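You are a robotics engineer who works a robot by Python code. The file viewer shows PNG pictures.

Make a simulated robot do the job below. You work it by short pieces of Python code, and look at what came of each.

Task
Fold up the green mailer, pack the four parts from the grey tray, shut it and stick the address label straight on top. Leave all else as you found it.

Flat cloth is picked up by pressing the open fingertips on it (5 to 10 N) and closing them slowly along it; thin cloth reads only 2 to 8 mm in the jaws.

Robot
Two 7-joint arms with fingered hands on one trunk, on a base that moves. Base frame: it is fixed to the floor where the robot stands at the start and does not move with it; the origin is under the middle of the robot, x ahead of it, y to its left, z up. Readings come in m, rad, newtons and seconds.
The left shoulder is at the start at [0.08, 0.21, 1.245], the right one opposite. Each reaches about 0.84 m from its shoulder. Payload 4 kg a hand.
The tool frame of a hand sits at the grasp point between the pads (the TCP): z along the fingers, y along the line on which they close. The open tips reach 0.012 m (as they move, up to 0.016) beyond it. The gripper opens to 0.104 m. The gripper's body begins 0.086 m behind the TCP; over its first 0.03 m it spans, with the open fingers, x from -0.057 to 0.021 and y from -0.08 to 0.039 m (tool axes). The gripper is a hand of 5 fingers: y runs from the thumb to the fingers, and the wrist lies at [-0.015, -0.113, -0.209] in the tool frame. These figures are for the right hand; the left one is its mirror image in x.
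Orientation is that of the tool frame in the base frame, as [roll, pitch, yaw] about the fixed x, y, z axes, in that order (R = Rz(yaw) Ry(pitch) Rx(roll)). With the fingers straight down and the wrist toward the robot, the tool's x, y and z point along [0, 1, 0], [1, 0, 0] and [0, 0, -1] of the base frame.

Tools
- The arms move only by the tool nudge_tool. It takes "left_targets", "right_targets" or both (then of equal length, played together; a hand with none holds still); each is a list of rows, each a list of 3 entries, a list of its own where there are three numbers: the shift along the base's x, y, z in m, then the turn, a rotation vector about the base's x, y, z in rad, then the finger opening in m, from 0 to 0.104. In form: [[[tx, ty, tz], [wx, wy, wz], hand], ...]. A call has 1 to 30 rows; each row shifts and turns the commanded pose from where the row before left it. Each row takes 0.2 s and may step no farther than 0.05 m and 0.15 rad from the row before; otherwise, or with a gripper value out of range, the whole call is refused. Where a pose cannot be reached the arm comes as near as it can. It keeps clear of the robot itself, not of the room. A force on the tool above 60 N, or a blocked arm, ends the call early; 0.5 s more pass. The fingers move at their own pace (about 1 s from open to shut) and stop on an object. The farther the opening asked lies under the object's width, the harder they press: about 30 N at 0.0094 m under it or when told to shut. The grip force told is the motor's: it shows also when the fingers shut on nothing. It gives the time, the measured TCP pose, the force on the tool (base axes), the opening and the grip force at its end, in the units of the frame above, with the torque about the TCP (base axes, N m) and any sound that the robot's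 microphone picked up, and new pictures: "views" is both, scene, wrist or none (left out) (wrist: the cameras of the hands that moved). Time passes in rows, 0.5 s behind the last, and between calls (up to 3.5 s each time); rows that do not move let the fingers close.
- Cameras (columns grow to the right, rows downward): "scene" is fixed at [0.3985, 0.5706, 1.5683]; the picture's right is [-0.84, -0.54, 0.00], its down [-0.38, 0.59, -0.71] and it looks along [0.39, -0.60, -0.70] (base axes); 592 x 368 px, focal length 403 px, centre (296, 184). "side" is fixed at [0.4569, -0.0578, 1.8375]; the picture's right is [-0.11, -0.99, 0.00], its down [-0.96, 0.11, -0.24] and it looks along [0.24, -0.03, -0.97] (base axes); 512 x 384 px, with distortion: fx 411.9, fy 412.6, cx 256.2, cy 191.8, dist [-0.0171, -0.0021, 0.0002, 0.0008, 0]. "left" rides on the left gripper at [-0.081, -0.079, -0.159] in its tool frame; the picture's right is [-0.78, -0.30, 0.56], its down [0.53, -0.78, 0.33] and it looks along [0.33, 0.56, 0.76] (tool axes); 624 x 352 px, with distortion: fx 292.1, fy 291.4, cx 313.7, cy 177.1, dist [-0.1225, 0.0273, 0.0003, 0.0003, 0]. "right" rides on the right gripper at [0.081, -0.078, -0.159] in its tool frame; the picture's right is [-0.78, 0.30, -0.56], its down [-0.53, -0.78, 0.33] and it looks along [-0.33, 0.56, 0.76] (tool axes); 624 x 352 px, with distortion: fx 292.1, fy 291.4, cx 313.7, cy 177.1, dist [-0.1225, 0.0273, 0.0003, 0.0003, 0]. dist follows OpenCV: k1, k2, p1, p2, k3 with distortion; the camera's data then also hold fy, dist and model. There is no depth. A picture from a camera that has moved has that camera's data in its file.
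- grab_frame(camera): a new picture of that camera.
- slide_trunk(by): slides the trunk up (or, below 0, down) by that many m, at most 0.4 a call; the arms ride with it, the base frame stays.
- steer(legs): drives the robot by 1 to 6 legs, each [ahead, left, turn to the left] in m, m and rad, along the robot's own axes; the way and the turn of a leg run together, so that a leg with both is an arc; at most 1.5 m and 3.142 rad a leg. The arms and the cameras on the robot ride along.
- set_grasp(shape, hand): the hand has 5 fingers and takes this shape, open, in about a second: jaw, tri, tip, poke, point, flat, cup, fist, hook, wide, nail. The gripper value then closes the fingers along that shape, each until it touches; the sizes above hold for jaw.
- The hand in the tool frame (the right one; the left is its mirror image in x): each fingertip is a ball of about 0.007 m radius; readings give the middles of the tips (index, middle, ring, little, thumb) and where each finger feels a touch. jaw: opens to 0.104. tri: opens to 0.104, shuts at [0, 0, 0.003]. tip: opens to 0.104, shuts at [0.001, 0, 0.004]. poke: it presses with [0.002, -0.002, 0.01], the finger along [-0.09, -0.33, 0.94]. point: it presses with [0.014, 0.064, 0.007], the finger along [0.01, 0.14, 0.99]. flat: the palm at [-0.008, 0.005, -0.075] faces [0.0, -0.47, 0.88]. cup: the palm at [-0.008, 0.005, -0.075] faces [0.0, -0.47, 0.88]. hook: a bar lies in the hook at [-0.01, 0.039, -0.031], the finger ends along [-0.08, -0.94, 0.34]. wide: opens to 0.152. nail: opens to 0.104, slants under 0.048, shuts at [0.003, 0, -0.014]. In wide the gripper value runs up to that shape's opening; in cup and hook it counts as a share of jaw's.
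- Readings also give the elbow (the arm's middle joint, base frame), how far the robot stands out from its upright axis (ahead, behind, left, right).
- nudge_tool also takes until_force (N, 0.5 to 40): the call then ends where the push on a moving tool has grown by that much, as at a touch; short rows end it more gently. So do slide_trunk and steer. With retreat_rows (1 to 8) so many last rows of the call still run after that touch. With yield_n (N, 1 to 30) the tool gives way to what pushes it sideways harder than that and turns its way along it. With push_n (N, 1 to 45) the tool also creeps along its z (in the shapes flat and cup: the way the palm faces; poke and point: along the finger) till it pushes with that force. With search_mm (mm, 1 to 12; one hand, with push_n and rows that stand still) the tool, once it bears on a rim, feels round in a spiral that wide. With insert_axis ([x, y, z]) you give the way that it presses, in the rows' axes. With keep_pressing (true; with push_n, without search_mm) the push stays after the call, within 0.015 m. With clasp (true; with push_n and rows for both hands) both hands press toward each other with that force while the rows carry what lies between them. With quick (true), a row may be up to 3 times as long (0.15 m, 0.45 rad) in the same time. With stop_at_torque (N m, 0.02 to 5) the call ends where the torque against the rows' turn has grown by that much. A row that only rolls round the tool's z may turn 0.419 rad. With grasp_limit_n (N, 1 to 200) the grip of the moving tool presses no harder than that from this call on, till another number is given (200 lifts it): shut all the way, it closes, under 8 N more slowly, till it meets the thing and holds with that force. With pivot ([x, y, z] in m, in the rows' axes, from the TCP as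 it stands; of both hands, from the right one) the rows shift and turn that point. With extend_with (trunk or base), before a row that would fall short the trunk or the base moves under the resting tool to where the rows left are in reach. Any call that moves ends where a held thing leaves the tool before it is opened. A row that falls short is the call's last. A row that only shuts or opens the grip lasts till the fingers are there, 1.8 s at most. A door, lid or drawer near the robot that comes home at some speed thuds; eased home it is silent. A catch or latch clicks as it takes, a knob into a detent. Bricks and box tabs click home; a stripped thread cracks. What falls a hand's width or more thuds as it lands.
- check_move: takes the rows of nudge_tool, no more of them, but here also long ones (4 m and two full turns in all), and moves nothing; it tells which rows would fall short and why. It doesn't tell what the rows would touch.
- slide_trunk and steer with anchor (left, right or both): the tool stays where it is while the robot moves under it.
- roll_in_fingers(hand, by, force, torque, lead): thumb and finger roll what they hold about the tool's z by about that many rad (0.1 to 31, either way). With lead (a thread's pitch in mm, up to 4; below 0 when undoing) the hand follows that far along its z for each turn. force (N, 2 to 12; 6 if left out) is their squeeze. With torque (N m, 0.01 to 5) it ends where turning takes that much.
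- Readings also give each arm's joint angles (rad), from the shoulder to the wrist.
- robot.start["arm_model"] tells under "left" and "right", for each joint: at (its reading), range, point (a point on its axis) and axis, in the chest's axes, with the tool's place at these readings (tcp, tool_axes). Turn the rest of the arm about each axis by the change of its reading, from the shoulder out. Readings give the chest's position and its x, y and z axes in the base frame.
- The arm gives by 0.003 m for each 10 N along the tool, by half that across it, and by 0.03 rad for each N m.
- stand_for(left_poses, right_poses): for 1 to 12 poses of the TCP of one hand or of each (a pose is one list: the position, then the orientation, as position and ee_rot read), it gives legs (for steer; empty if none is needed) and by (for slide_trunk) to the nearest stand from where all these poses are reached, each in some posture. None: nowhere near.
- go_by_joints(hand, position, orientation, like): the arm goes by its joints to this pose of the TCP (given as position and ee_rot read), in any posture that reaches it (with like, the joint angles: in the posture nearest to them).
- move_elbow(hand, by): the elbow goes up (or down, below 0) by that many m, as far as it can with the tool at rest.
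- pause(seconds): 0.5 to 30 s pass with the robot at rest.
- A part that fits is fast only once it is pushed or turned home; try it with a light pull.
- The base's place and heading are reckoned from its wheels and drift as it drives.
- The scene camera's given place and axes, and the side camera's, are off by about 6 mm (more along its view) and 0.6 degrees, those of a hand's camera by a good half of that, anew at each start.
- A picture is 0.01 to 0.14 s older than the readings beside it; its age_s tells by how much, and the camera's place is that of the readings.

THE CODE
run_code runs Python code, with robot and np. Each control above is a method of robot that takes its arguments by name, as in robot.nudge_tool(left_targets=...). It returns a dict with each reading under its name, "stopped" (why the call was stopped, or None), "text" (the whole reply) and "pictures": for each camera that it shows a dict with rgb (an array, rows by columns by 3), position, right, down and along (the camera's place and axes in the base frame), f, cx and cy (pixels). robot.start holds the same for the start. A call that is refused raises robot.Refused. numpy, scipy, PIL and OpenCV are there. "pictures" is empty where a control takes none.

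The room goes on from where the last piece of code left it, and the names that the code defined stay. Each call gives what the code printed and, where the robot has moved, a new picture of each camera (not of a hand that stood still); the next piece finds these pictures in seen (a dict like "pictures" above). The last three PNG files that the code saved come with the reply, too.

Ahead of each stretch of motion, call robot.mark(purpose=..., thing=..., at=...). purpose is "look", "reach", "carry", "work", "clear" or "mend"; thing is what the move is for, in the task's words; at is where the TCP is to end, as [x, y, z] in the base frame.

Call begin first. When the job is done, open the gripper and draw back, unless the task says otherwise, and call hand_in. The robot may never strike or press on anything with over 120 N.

Request:
begin()

```text
The code runs in /workdir/runs/start0.
clock: 0.0
left_position: [0.4116, 0.2545, 1.0295]
left_ee_rot: [-3.14, 0.0, 1.57]
left_contact_force: [0.3, 0.2, 0.2]
left_torque: [0.01, 0.01, -0.01]
left_finger_gap: 0.1035
left_finger_force: 0.1
left_shape: jaw
left_fingertips: [[-0.0062, 0.0584, 0.0022], [0.0105, 0.0592, 0.0041], [0.0278, 0.0605, -0.0004], [0.0425, 0.0575, -0.0189], [-0.0003, -0.0588, 0.002]]
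left_joint angles: [0.506, 0.436, -0.269, 2.246, 0.274, -2.011, -0.023]
left_elbow: [0.1723, 0.2655, 0.9632]
right_position: [0.4668, -0.1252, 0.9879]
right_ee_rot: [-3.14, -0.001, 1.571]
right_contact_force: [0.6, -0.1, -0.1]
right_torque: [0.01, 0.0, -0.03]
right_finger_gap: 0.1035
right_finger_force: 0.0
right_shape: jaw
right_fingertips: [[0.0063, 0.0584, 0.0023], [-0.0109, 0.0591, 0.0039], [-0.0278, 0.0594, 0.0008], [-0.0435, 0.0564, -0.0199], [0.0005, -0.0589, 0.0015]]
right_joint angles: [-0.354, 0.394, 0.124, 2.028, -0.187, -1.778, 0.126]
right_elbow: [0.168, -0.1752, 0.9618]
trunk travel left (down, up): [-0.62, 0.22]
robot x, y, heading: [0.0022, -0.0016, -0.004]
stands out: [0.543, 0.27, 0.326, 0.292]
chest position: [0.0016, -0.0006, 1.2437]
chest axes: [[1.0, 0.0, -0.0021], [0.0, 1.0, -0.0004], [0.0021, 0.0004, 1.0]]
at 0 s; pictures: scene, right, left, side
```

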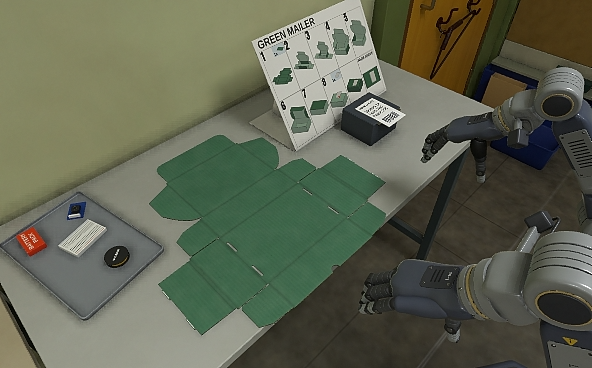

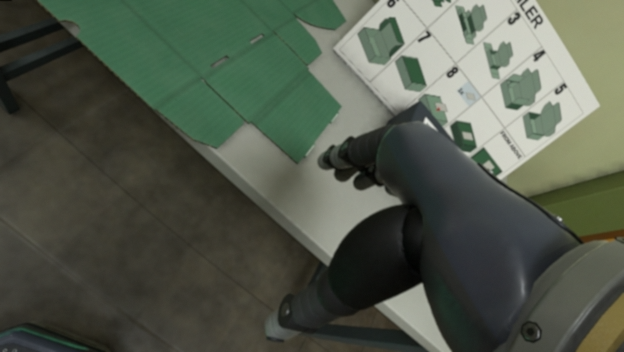

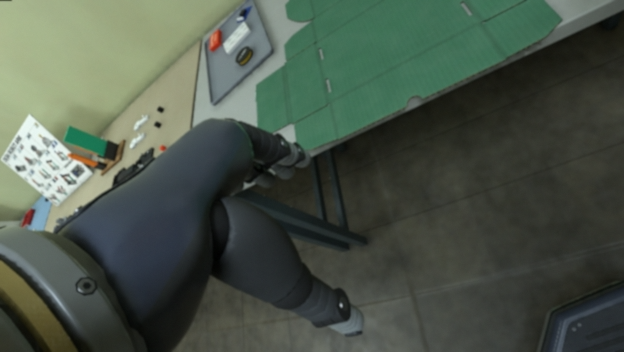

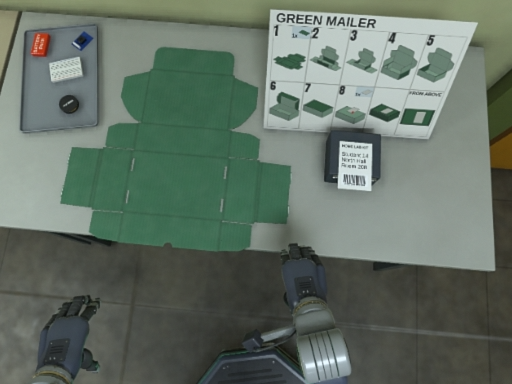

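```python
from PIL import Image
import cv2, os, json
print(os.getcwd(), os.listdir('.'))
S=robot.start
print(S.keys())
P=S['pictures']
for k,v in P.items():
    print(k,{a:(b if a!='rgb' else b.shape) for a,b in v.items()})
def crop(img,x0,y0,x1,y1,s,name):
    im=Image.fromarray(img[y0:y1,x0:x1]).resize(((x1-x0)*s,(y1-y0)*s),Image.BICUBIC); im.save(name)
crop(P['side']['rgb'],255,0,490,200,6,'a.png')
crop(P['scene']['rgb'],240,0,420,160,7,'b.png')
crop(P['side']['rgb'],0,10,310,270,5,'c.png')
print(S['arm_model'])
```

```text
/workdir/runs/start0 ['now.json', '.link', '.new', '.mark', '.shown', 'printed.txt', 'pics']
dict_keys(['stopped', 'text', 'clock', 'left_position', 'left_ee_rot', 'left_contact_force', 'left_torque', 'left_finger_gap', 'left_finger_force', 'left_shape', 'left_fingertips', 'left_joint angles', 'left_elbow', 'right_position', 'right_ee_rot', 'right_contact_force', 'right_torque', 'right_finger_gap', 'right_finger_force', 'right_shape', 'right_fingertips', 'right_joint angles', 'right_elbow', 'trunk travel left (down, up)', 'robot x, y, heading', 'stands out', 'chest position', 'chest axes', 'pictures', 'arm_model'])
scene {'position': array([0.3985, 0.5706, 1.5683]), 'right': array([-0.839 , -0.5442,  0.    ]), 'down': array([-0.3822,  0.5892, -0.7118]), 'along': array([ 0.3874, -0.5972, -0.7023]), 'f': 403.3, 'cx': 296.0, 'cy': 184.0, 'age_s': 0.093, 'rgb': (368, 592, 3)}
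right {'position': array([ 0.3886, -0.0436,  1.1464]), 'right': array([ 0.298 , -0.7753,  0.5567]), 'down': array([-0.7778, -0.5354, -0.3293]), 'along': array([ 0.5535, -0.3349, -0.7626]), 'f': 292.1, 'cx': 313.7, 'cy': 177.1, 'fy': 291.4, 'dist': array([-0.1225,  0.0273,  0.0003,  0.0003,  0.    ]), 'model': 'radial', 'age_s': 0.087, 'rgb': (352, 624, 3)}
left {'position': array([0.3328, 0.1712, 1.1876]), 'right': array([-0.2971, -0.7764, -0.5558]), 'down': array([-0.7768,  0.535 , -0.3323]), 'along': array([ 0.5554,  0.3331, -0.762 ]), 'f': 292.1, 'cx': 313.7, 'cy': 177.1, 'fy': 291.4, 'dist': array([-0.1225,  0.0273,  0.0003,  0.0003,  0.    ]), 'model': 'radial', 'age_s': 0.098, 'rgb': (352, 624, 3)}
side {'position': array([ 0.4569, -0.0578,  1.8375]), 'right': array([-0.112 , -0.9937,  0.    ]), 'down': array([-0.9643,  0.1087, -0.2413]), 'along': array([ 0.2398, -0.027 , -0.9704]), 'f': 411.9, 'cx': 256.2, 'cy': 191.8, 'fy': 412.6, 'dist': array([-0.0171, -0.0021,  0.0002,  0.0008,  0.    ]), 'model': 'radial', 'age_s': 0.099, 'rgb': (384, 512, 3)}
{'left': {'at': [0.50632, 0.4372, -0.26896, 2.24641, 0.27419, -2.01114, -0.02286], 'range': [[-1.8675, 1.8675], [-1.15192, 2.16421], [-2.56563, 2.56563], [0.03491, 2.56563], [-2.86234, 2.86234], [-2.00713, 2.00713], [-3.00197, 3.00197]], 'point': [[0.0773, 0.2094, 0.0704], [0.0774, 0.2094, 0.0004], [0.1109, 0.228, -0.0811], [0.1712, 0.2673, -0.2794], [0.1987, 0.2637, -0.1853], [0.2932, 0.2678, -0.0046], [0.3355, 0.2679, -0.0604]], 'axis': [[-0.0021, -0.0004, 1.0], [0.485, -0.8745, 0.0006], [-0.3721, -0.2057, 0.9051], [0.2572, -0.9598, -0.1124], [-0.4631, -0.0203, -0.886], [0.018, -0.9997, 0.0136], [-0.6042, 0.0, 0.7968]], 'slides': [False, False, False, False, False, False, False], 'tcp': [0.4073, 0.2529, -0.2135], 'tool_axes':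 [[0.0002, 1.0, 0.0002], [1.0, -0.0002, 0.003], [0.003, 0.0002, -1.0]]}, 'right': {'at': [-0.355, 0.39444, 0.12462, 2.02772, -0.18588, -1.77849, 0.12549], 'range': [[-1.8675, 1.8675], [-1.15192, 2.16421], [-2.56563, 2.56563], [0.03491, 2.56563], [-2.86234, 2.86234], [-2.00713, 2.00713], [-3.00197, 3.00197]], 'point': [[0.0773, -0.2106, 0.0702], [0.0774, -0.2106, 0.0002], [0.11, -0.1985, -0.0829], [0.1681, -0.1744, -0.2842], [0.2159, -0.1669, -0.199], [0.3483, -0.142, -0.0458], [0.3906, -0.1419, -0.1015]], 'axis': [[0.0021, 0.0004, -1.0], [0.3477, -0.9376, 0.0003], [0.3623, 0.134, -0.9224], [0.2375, -0.9702, -0.0477], [0.649, 0.1219, 0.751], [0.0998, -0.9922, 0.0749], [0.6042, 0.0006, -0.7968]], 'slides': [False, False, False, False, False, False, False], 'tcp': [0.4624, -0.1268, -0.2546], 'tool_axes': [[0.0, 1.0, 0.0008], [1.0, 0.0, 0.003], [0.003, 0.0008, -1.0]]}}
at 0 s; pictures: a.png, b.png, c.png
```

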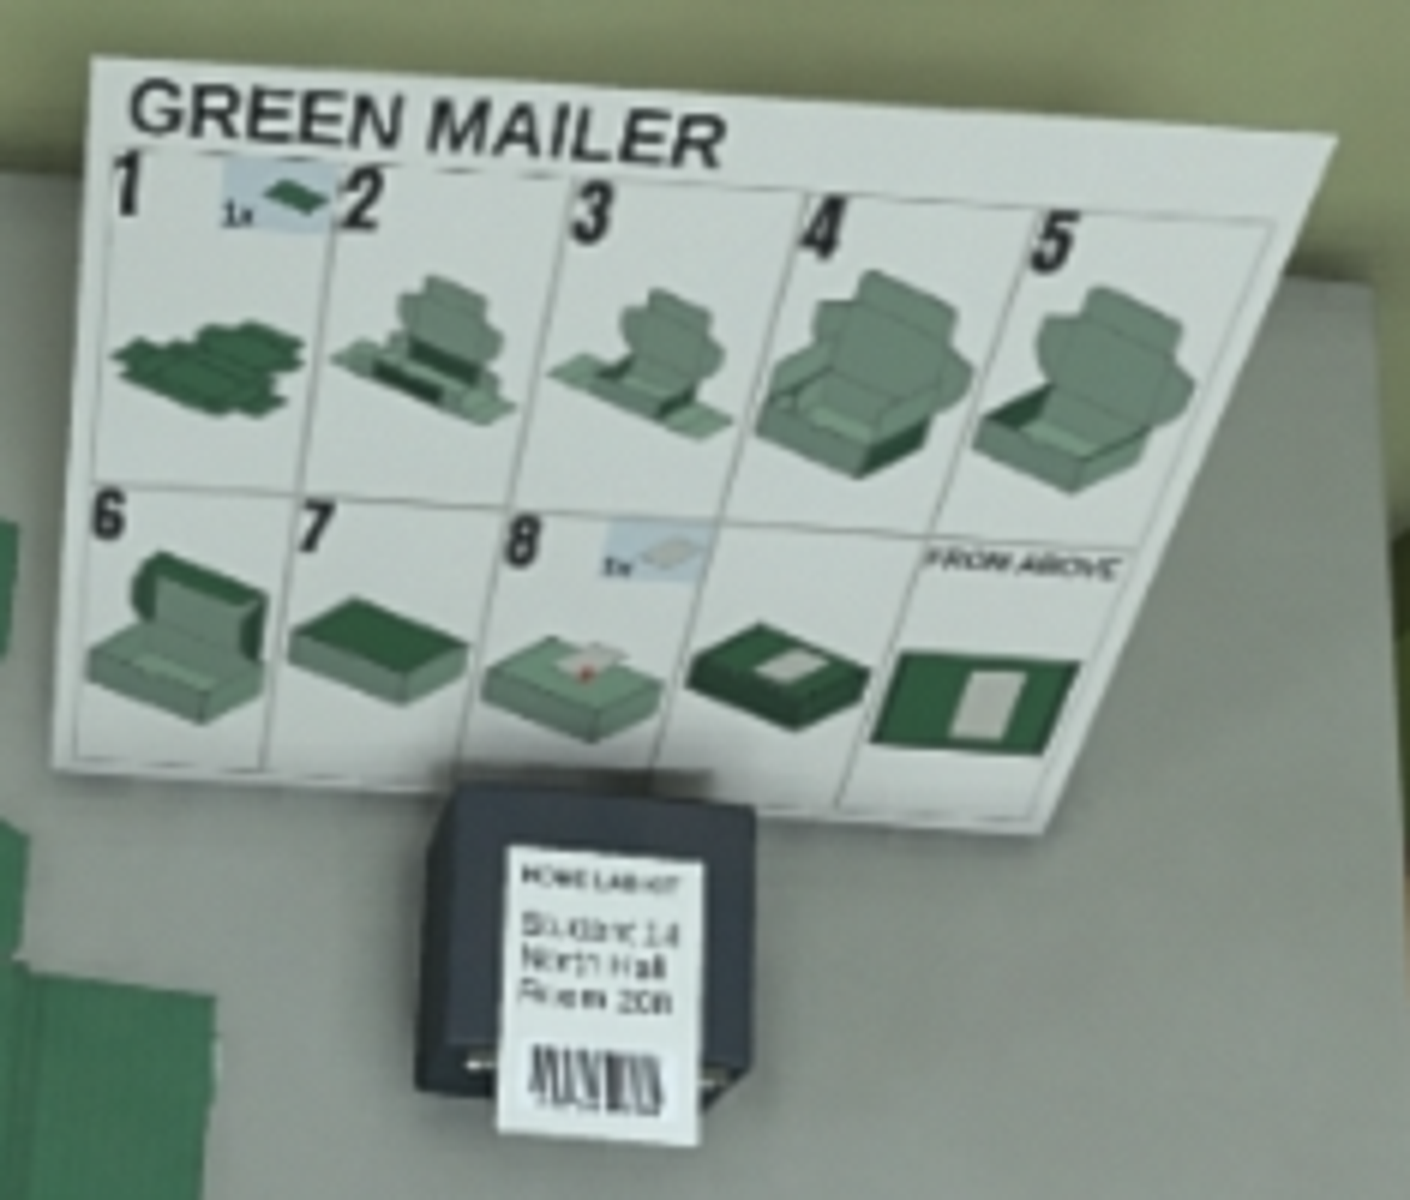

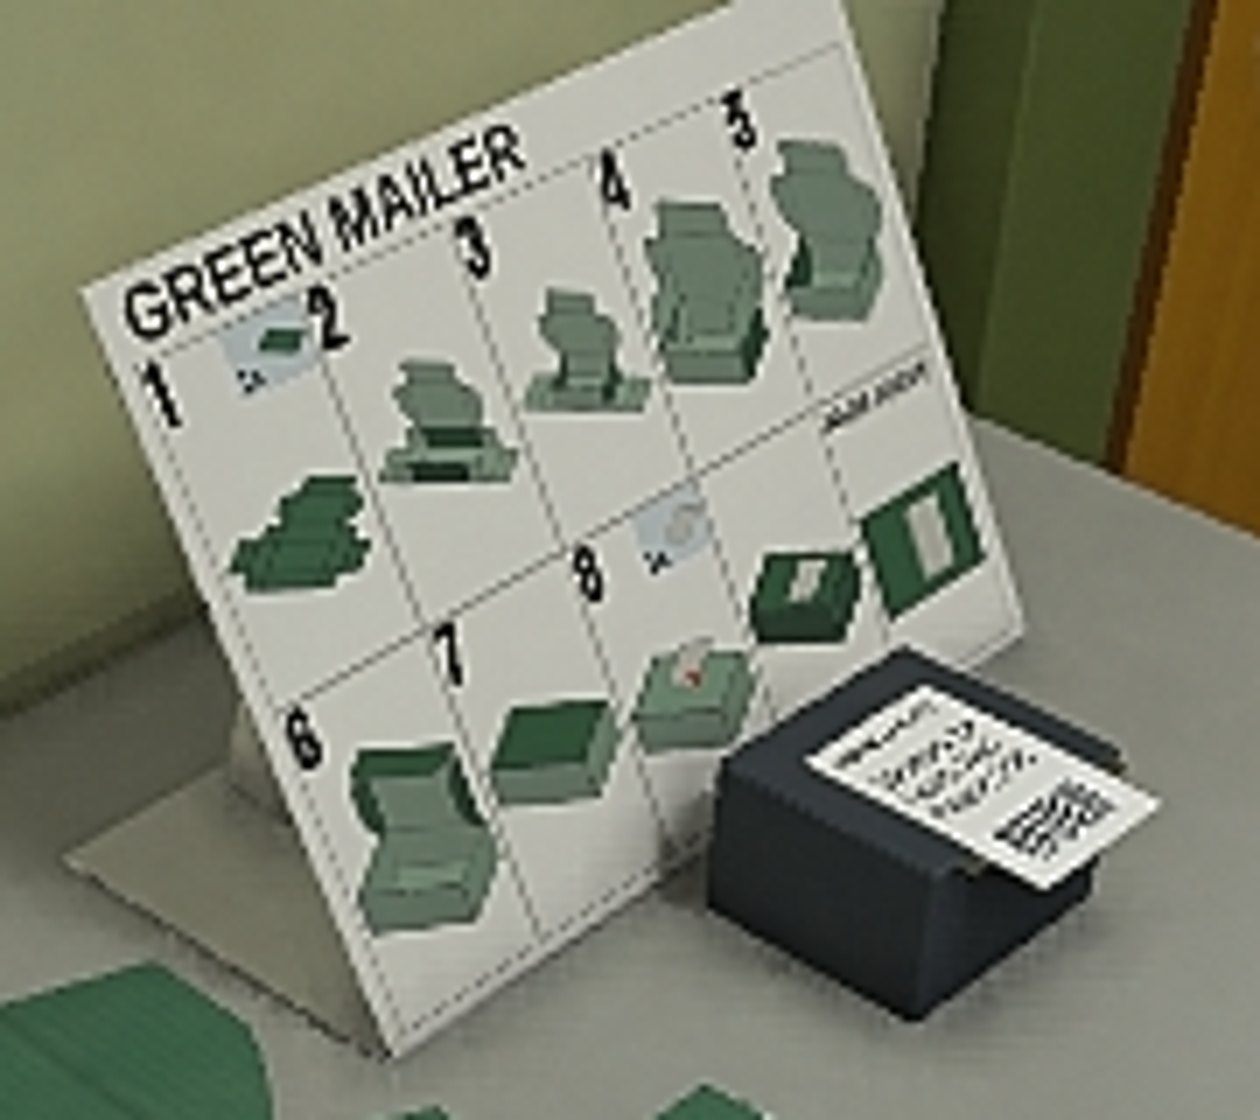

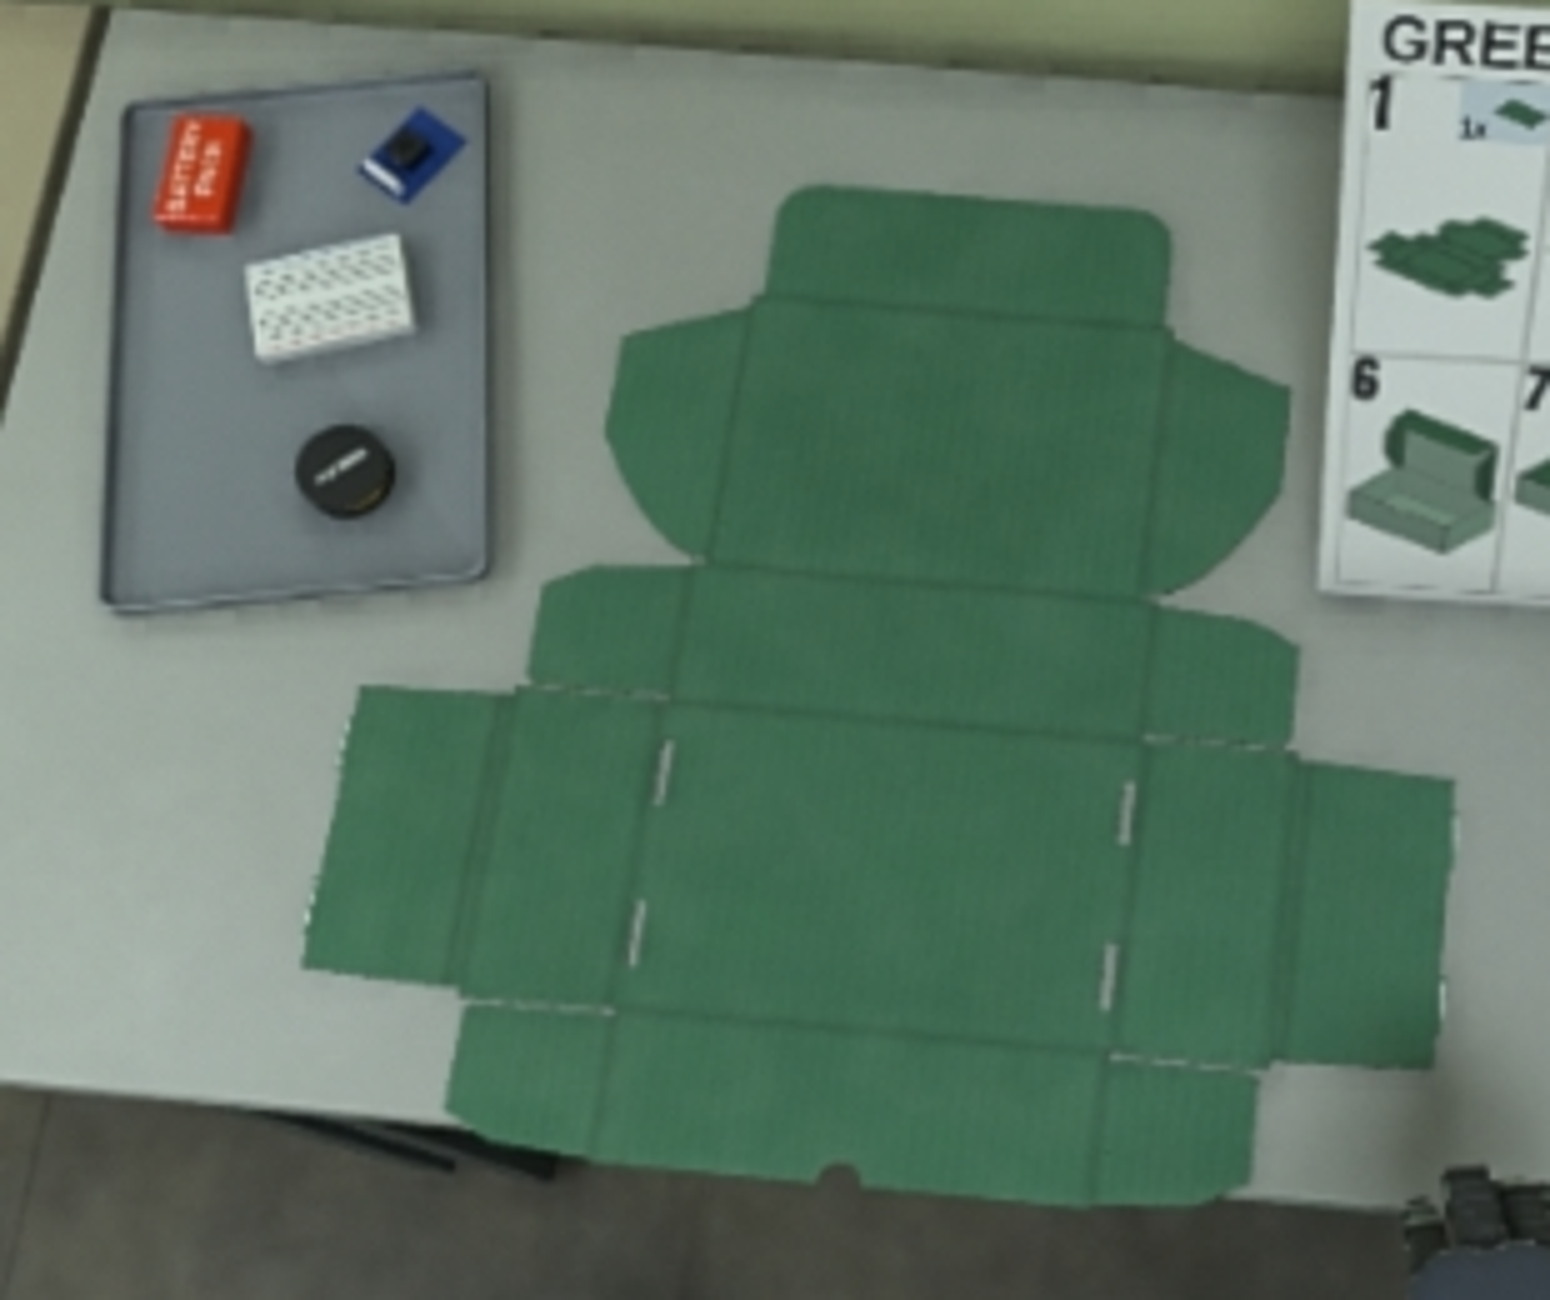

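```python
from scipy.spatial.transform import Rotation as Rot
np.set_printoptions(precision=4,suppress=True,linewidth=160)
def grab(cam,n=1):
    acc=None
    for i in range(n):
        r=robot.grab_frame(camera=cam); p=dict(r['pictures'][cam])
        acc=p['rgb'].astype(float) if acc is None else acc+p['rgb']
    p['rgb']=np.clip(acc/n+.5,0,255).astype(np.uint8); return p
def Kd(c):
    K=np.array([[c['f'],0,c['cx']],[0,c.get('fy',c['f']),c['cy']],[0,0,1.]])
    return K,np.array(c.get('dist',np.zeros(5)),float)
def Rc(c):
    M=np.array([c['right'],c['down'],c['along']],float)
    u,s,vt=np.linalg.svd(M); return u@vt
def ray(c,uv):
    K,d=Kd(c); n=cv2.undistortPoints(np.array([[uv]],float),K,d)[0,0]
    v=Rc(c).T@np.array([n[0],n[1],1]); return np.array(c['position'],float),v/np.linalg.norm(v)
def onz(c,uv,z):
    o,v=ray(c,uv); return o+v*(z-o[2])/v[2]
def proj(c,p):
    K,d=Kd(c); p=np.atleast_2d(p).astype(float)
    q=(p-np.array(c['position']))@Rc(c).T
    return cv2.projectPoints(q,np.zeros(3),np.zeros(3),K,d)[0][:,0]
def tri(obs):
    A=np.zeros((3,3));b=np.zeros(3)
    for c,uv in obs:
        o,v=ray(c,uv);M=np.eye(3)-np.outer(v,v);A+=M;b+=M@o
    p=np.linalg.solve(A,b)
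    return p,[float(np.round(np.linalg.norm(proj(c,p)[0]-uv),1)) for c,uv in obs]
from PIL import ImageDraw
def view(c,x0,y0,x1,y1,s,name,pts=None,grid=True,gain=1.0):
    img=c['rgb'] if isinstance(c,dict) else c
    a=np.clip(img[y0:y1,x0:x1].astype(float)*gain,0,255).astype(np.uint8)
    im=Image.fromarray(a).resize((int((x1-x0)*s),int((y1-y0)*s)),Image.BICUBIC)
    d=ImageDraw.Draw(im)
    if grid:
        st=20 if (x1-x0)<350 else 50
        for x in range((x0//st+1)*st,x1,st):
            X=(x-x0+.5)*s; d.line([(X,0),(X,8)],fill=(255,255,0)); d.text((X+2,8),str(x),fill=(255,255,0))
        for y in range((y0//st+1)*st,y1,st):
            Y=(y-y0+.5)*s; d.line([(0,Y),(8,Y)],fill=(255,255,0)); d.text((10,Y-5),str(y),fill=(255,255,0))
    if pts is not None:
        for u,v in proj(c,pts):
            X=(u-x0+.5)*s;Y=(v-y0+.5)*s; d.ellipse([X-3,Y-3,X+3,Y+3],outline=(255,0,0))
    im.save(name)
C0={k:grab(k,6) for k in ['scene','side','left','right']}
view(C0['scene'],130,120,400,350,5,'a.png',gain=1.4)
view(C0['left'],190,0,580,200,4,'b.png',gain=1.3)
view(C0['right'],20,0,380,200,4,'c.png',gain=1.3)
```

```text
at 0 s; pictures: a.png, b.png, c.png
```

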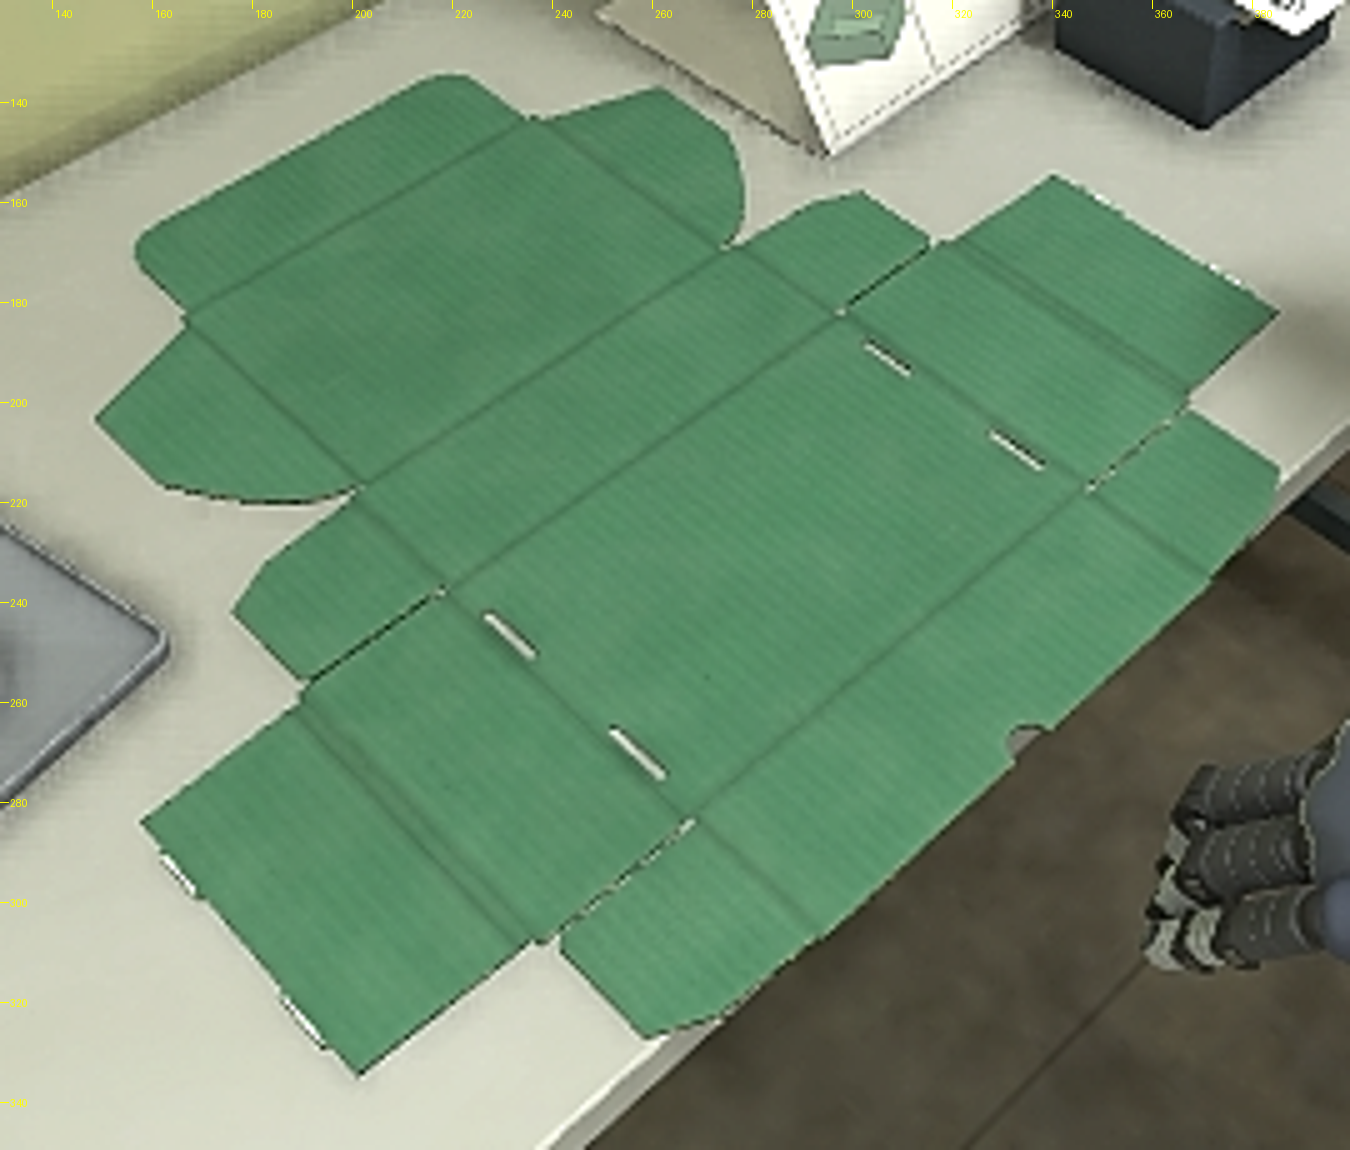

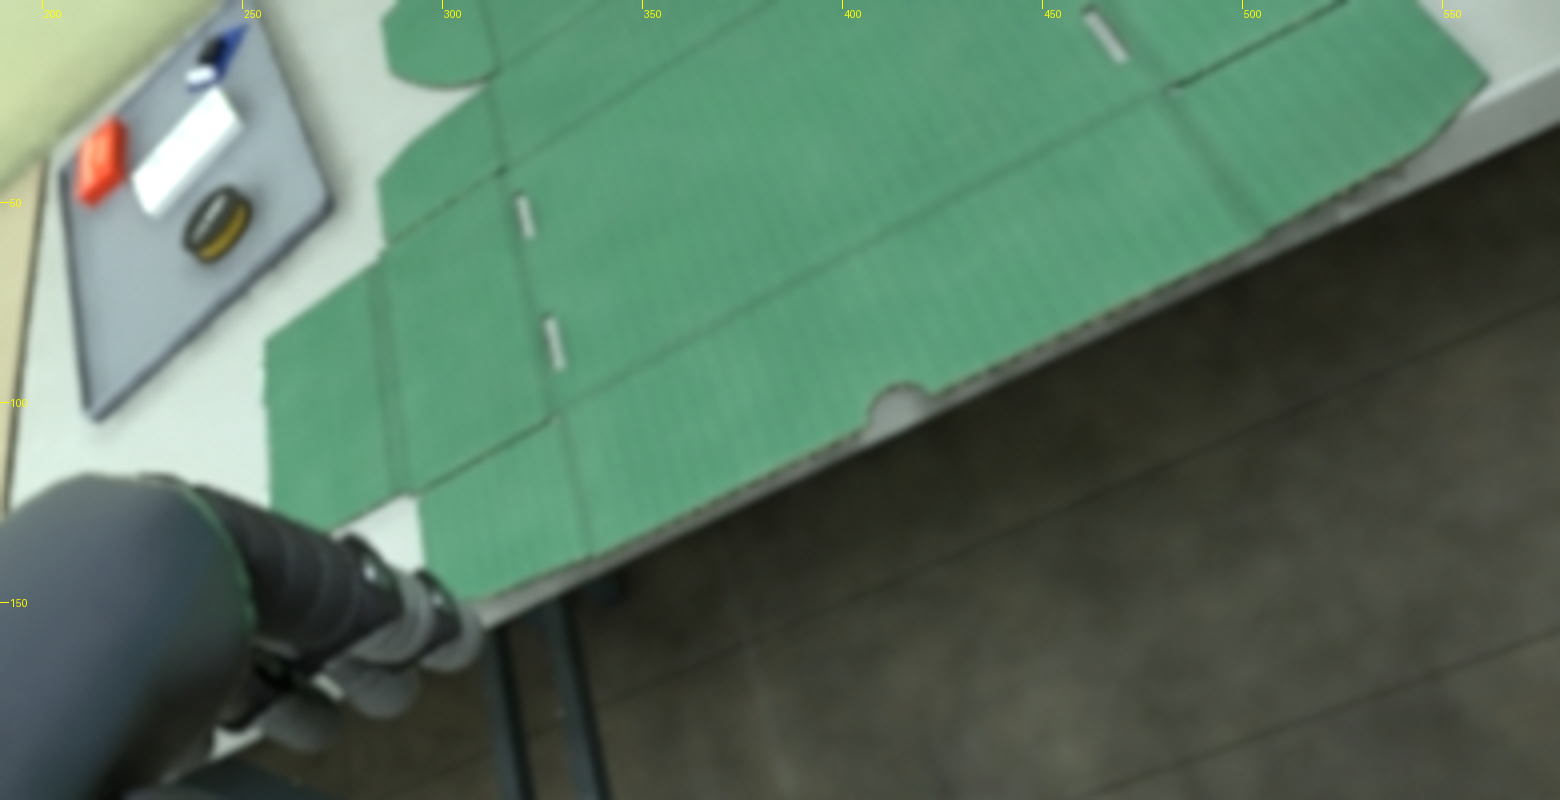

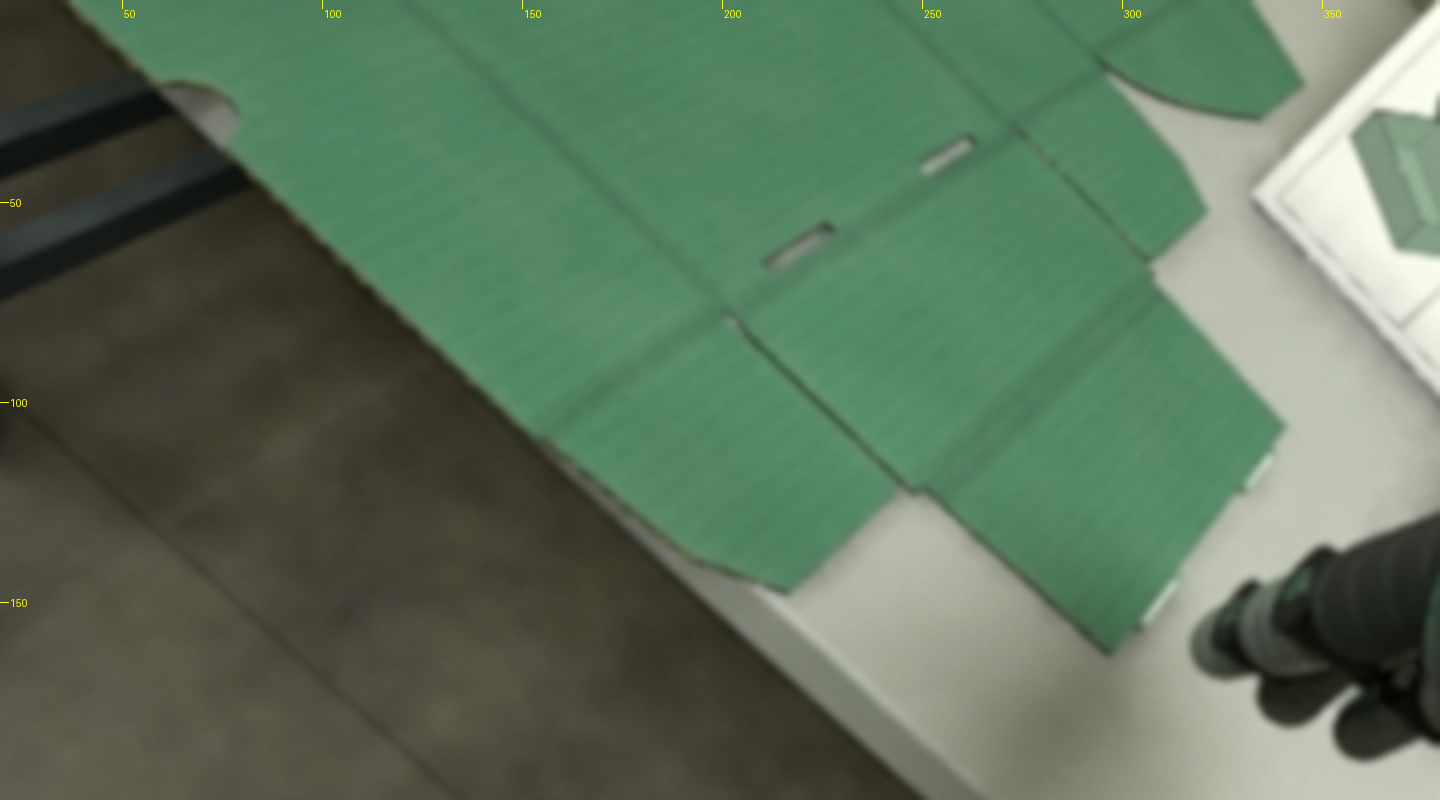

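```python
def cv_(x0,y0,s): return lambda X,Y:(X/s+x0-.5,Y/s+y0-.5)
sd=cv_(0,10,5); sc=cv_(130,120,5); lf=cv_(190,0,4); rt=cv_(20,0,4)
OBS={
'sLf':dict(side=sd(665,772),scene=sc(510,636),left=lf(525,216)),
'sLn':dict(side=sd(637,933),scene=sc(638,754),left=lf(555,343)),
'sRf':dict(side=sd(1127,813),scene=sc(887,358),right=rt(948,156)),
'sRn':dict(side=sd(1108,976),scene=sc(1017,450),left=lf(1106,35),right=rt(799,247)),
'cLf':dict(side=sd(668,697),scene=sc(441,592),left=lf(503,171)),
'cLn':dict(side=sd(612,1012),scene=sc(690,823),left=lf(552,418)),
'cRf':dict(side=sd(1145,738),scene=sc(842,312),right=rt(1017,127)),
'cRn':dict(side=sd(1112,1056),scene=sc(1091,487),left=lf(1172,90),right=rt(730,319)),
'iLf':dict(side=sd(361,686),scene=sc(141,822),left=lf(265,342)),
'iLn':dict(side=sd(303,967),scene=sc(359,1076)),
'iRf':dict(side=sd(1455,781),scene=sc(1054,175),right=rt(1286,427)),
'iRn':dict(side=sd(1434,1069),scene=sc(1279,312),right=rt(1111,656)),
'eRn':dict(side=sd(1250,1183),scene=sc(1281,470),right=rt(789,594),left=lf(1490,79)),
'eRf':dict(side=sd(1300,648),scene=sc(862,190),right=rt(1208,211)),
'dRf':dict(side=sd(1291,388),scene=sc(660,87),right=rt(1305,84)),
'dLf':dict(side=sd(623,338),scene=sc(95,419)),
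'lLf':dict(side=sd(755,297),scene=sc(184,317)),
'lRf':dict(side=sd(1170,327),scene=sc(532,118)),
'lLn':dict(side=sd(705,560),scene=sc(357,489),left=lf(495,76)),
'lRn':dict(side=sd(1155,600),scene=sc(727,247),right=rt(1100,60)),
}
for k,o in OBS.items():
    print(k,*tri([(C0[c],uv) for c,uv in o.items()]))
from scipy.optimize import least_squares
cams=['side','scene','left','right']
def adj(c,d):
    c=dict(c); R=Rot.from_rotvec(d[3:]).as_matrix(); M=Rc(c)@R.T
    c['right'],c['down'],c['along']=M; c['position']=np.array(c['position'])+d[:3]; return c
keys=list(OBS)
def res(x):
    r=[];D={c:x[6*i:6*i+6] for i,c in enumerate(cams)};z=x[24]
    cc={c:adj(C0[c],D[c]) for c in cams}
    for i,k in enumerate(keys):
        p=np.array([x[25+2*i],x[26+2*i],z])
        for c,uv in OBS[k].items(): r+=list((proj(cc[c],p)[0]-uv)/0.4)
    for c in cams:
        f=1 if c in('side','scene') else .55
        r+=list(D[c][:3]/(0.005*f))+list(D[c][3:]/(0.007*f))
    return np.array(r)
x0=np.r_[np.zeros(24),0.8,np.concatenate([tri([(C0[c],uv) for c,uv in OBS[k].items()])[0][:2] for k in keys])]
sol=least_squares(res,x0);x=sol.x
print('z',x[24],'rms',np.sqrt(np.mean(sol.fun**2)), np.sqrt(np.diag(np.linalg.inv(sol.jac.T@sol.jac)))[24:27])
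DC={c:x[6*i:6*i+6] for i,c in enumerate(cams)};print(DC)
PT={k:np.array([x[25+2*i],x[26+2*i],x[24]]) for i,k in enumerate(keys)}
for k in keys: print(k,PT[k])
```

```text
sLf [0.8004 0.2114 0.8598] [1.6, 2.3, 3.1]
sLn [0.719  0.2284 0.859 ] [1.9, 2.4, 3.3]
sRf [ 0.7498 -0.014   0.8628] [2.5, 2.9, 6.8]
sRn [0.6683 0.003  0.8604] [3.1, 3.3, 3.0, 5.9]
cLf [0.8409 0.209  0.859 ] [1.3, 2.3, 3.0]
cLn [0.6813 0.243  0.8605] [1.5, 2.2, 3.4]
cRf [ 0.7857 -0.0267  0.8651] [2.8, 2.9, 6.5]
cRn [0.6286 0.0046 0.8607] [3.3, 3.4, 3.2, 6.4]
iLf [0.864  0.3624 0.8602] [1.5, 2.7, 2.7]
iLn [0.7207 0.3902 0.8664] [0.8, 1.1]
iRf [ 0.7481 -0.1767  0.8635] [2.4, 3.1, 6.2]
iRn [ 0.605  -0.1471  0.8641] [3.1, 2.7, 6.9]
eRn [ 0.5608 -0.0538  0.8599] [3.4, 3.1, 6.2, 3.7]
eRf [ 0.8255 -0.1082  0.8651] [2.3, 3.3, 6.5]
dRf [ 0.9684 -0.1205  0.8644] [2.5, 3.4, 5.9]
dLf [1.037  0.2219 0.8742] [0.5, 0.5]
lLf [1.051  0.1518 0.8762] [0.7, 0.7]
lRf [ 1.007  -0.0618  0.8769] [1.2, 1.1]
lLn [0.9118 0.1864 0.8601] [1.6, 2.6, 3.3]
lRn [ 0.8611 -0.0368  0.8629] [2.1, 2.8, 6.1]
z 0.8552563929055691 rms 0.5415519930538831 [0.0033 0.0034 0.0023]
{'side': array([-0.0037,  0.0003,  0.0011,  0.0019,  0.0052, -0.0008]), 'scene': array([-0.    ,  0.0005, -0.004 ,  0.0076,  0.0064,  0.0081]), 'left': array([-0.0009,  0.001 ,  0.0002, -0.0011,  0.0002,  0.0037]), 'right': array([ 0.0021, -0.0012,  0.0007, -0.001 ,  0.0002, -0.0062])}
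sLf [0.7972 0.2168 0.8553]
sLn [0.7153 0.2335 0.8553]
sRf [ 0.7496 -0.012   0.8553]
sRn [0.6681 0.005  0.8553]
cLf [0.8371 0.2146 0.8553]
cLn [0.6787 0.2483 0.8553]
cRf [ 0.7872 -0.025   0.8553]
cRn [0.6283 0.0065 0.8553]
iLf [0.8607 0.3683 0.8553]
iLn [0.7172 0.3977 0.8553]
iRf [ 0.748  -0.1756  0.8553]
iRn [ 0.6048 -0.1463  0.8553]
eRn [ 0.56   -0.0522  0.8553]
eRf [ 0.8268 -0.1068  0.8553]
dRf [ 0.9696 -0.1191  0.8553]
dLf [1.0407 0.2291 0.8553]
lLf [1.0563 0.1578 0.8553]
lRf [ 1.0125 -0.0592  0.8553]
lLn [0.9086 0.1922 0.8553]
lRn [ 0.8614 -0.0345  0.8553]
at 0 s; pictures: none, as the robot has not moved
```

```python
def cal(c,name):
    if name in('side','scene'): return adj(c,DC[name])
    # hand cameras: correction kept in the camera's own frame
    M0=Rc(C0[name]); M=Rc(c); T=M.T@M0
    return adj(c,np.r_[T@DC[name][:3],T@DC[name][3:]])
CC={k:cal(C0[k],k) for k in cams}
ZT=0.8553
O=(PT['cLf']+PT['cLn']+PT['cRf']+PT['cRn'])/4
vv=(PT['iLf']+PT['iLn']-PT['iRf']-PT['iRn']); yaw=np.arctan2(vv[1],vv[0])-np.pi/2
print(O,np.degrees(yaw))
def Rz(a): return Rot.from_rotvec([0,0,a]).as_matrix()
def ortho(c,O,yaw,u0,u1,v0,v1,z,ppm,name=None,gain=1.3,step=0.02):
    us=np.arange(u1,u0,-1/ppm); vs=np.arange(v1,v0,-1/ppm)
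    U,V=np.meshgrid(us,vs,indexing='ij')
    Pw=np.stack([U,V,0*U],-1).reshape(-1,3)@Rz(yaw).T+np.array([O[0],O[1],z])
    K,d=Kd(c); q=(Pw-c['position'])@Rc(c).T
    xn=q[:,0]/q[:,2]; yn=q[:,1]/q[:,2]; r2=xn**2+yn**2; k=1+d[0]*r2+d[1]*r2**2
    xd=xn*k+2*d[2]*xn*yn+d[3]*(r2+2*xn**2); yd=yn*k+d[2]*(r2+2*yn**2)+2*d[3]*xn*yn
    mx=(K[0,0]*xd+K[0,2]); my=(K[1,1]*yd+K[1,2]); mx[q[:,2]<0]=-9
    im=cv2.remap(c['rgb'],mx.reshape(U.shape).astype(np.float32),my.reshape(U.shape).astype(np.float32),cv2.INTER_CUBIC)
    im=Image.fromarray(np.clip(im*gain,0,255).astype(np.uint8)); d=ImageDraw.Draw(im)
    for u in np.arange(np.ceil(u0/step)*step,u1,step):
        Y=(u1-u)*ppm; d.line([(0,Y),(8,Y)],fill=(255,0,0)); d.text((10,Y-5),'%d'%round(u*1000),fill=(255,0,0))
        for v in np.arange(np.ceil(v0/step)*step,v1,step):
            X=(v1-v)*ppm; d.point([(X,Y),(X+1,Y),(X,Y+1),(X+1,Y+1)],fill=(255,255,0))
    for v in np.arange(np.ceil(v0/step)*step,v1,step):
        X=(v1-v)*ppm; d.line([(X,0),(X,8)],fill=(255,0,0)); d.text((X-8,10),'%d'%round(v*1000),fill=(255,0,0))
    if name: im.save(name)
    return im
ortho(CC['scene'],O,yaw,-0.2,0.42,-0.32,0.32,ZT,2000,'a.png')
ortho(CC['side'],O,yaw,-0.2,0.42,-0.32,0.32,ZT,2000,'b.png')
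ortho(CC['side'],O,yaw,-0.4,0.55,-0.85,0.65,ZT,1000,'c.png',step=0.05,gain=1.1)
for k in keys: print(k,(PT[k]-O)@Rz(yaw))
```

```text
[0.7328 0.1111 0.8553] -11.694794902800163
sLf [0.0416 0.1165 0.    ]
sLn [-0.0419  0.1163  0.    ]
sRf [ 0.0413 -0.1172  0.    ]
sRn [-0.0419 -0.117   0.    ]
cLf [0.0812 0.1225 0.    ]
cLn [-0.0809  0.1233  0.    ]
cRf [ 0.0808 -0.1222  0.    ]
cRn [-0.0811 -0.1236  0.    ]
iLf [0.0731 0.2778 0.    ]
iLn [-0.0734  0.2775  0.    ]
iRf [ 0.0729 -0.2777  0.    ]
iRn [-0.0732 -0.278   0.    ]
eRn [-0.1361 -0.1949  0.    ]
eRf [ 0.1362 -0.1944  0.    ]
dRf [ 0.2785 -0.1775  0.    ]
dLf [0.2776 0.1779 0.    ]
lLf [0.3072 0.1113 0.    ]
lRf [ 0.3083 -0.1101  0.    ]
lLn [0.1557 0.115  0.    ]
lRn [ 0.1554 -0.1165  0.    ]
at 0 s; pictures: a.png, b.png, c.png
```

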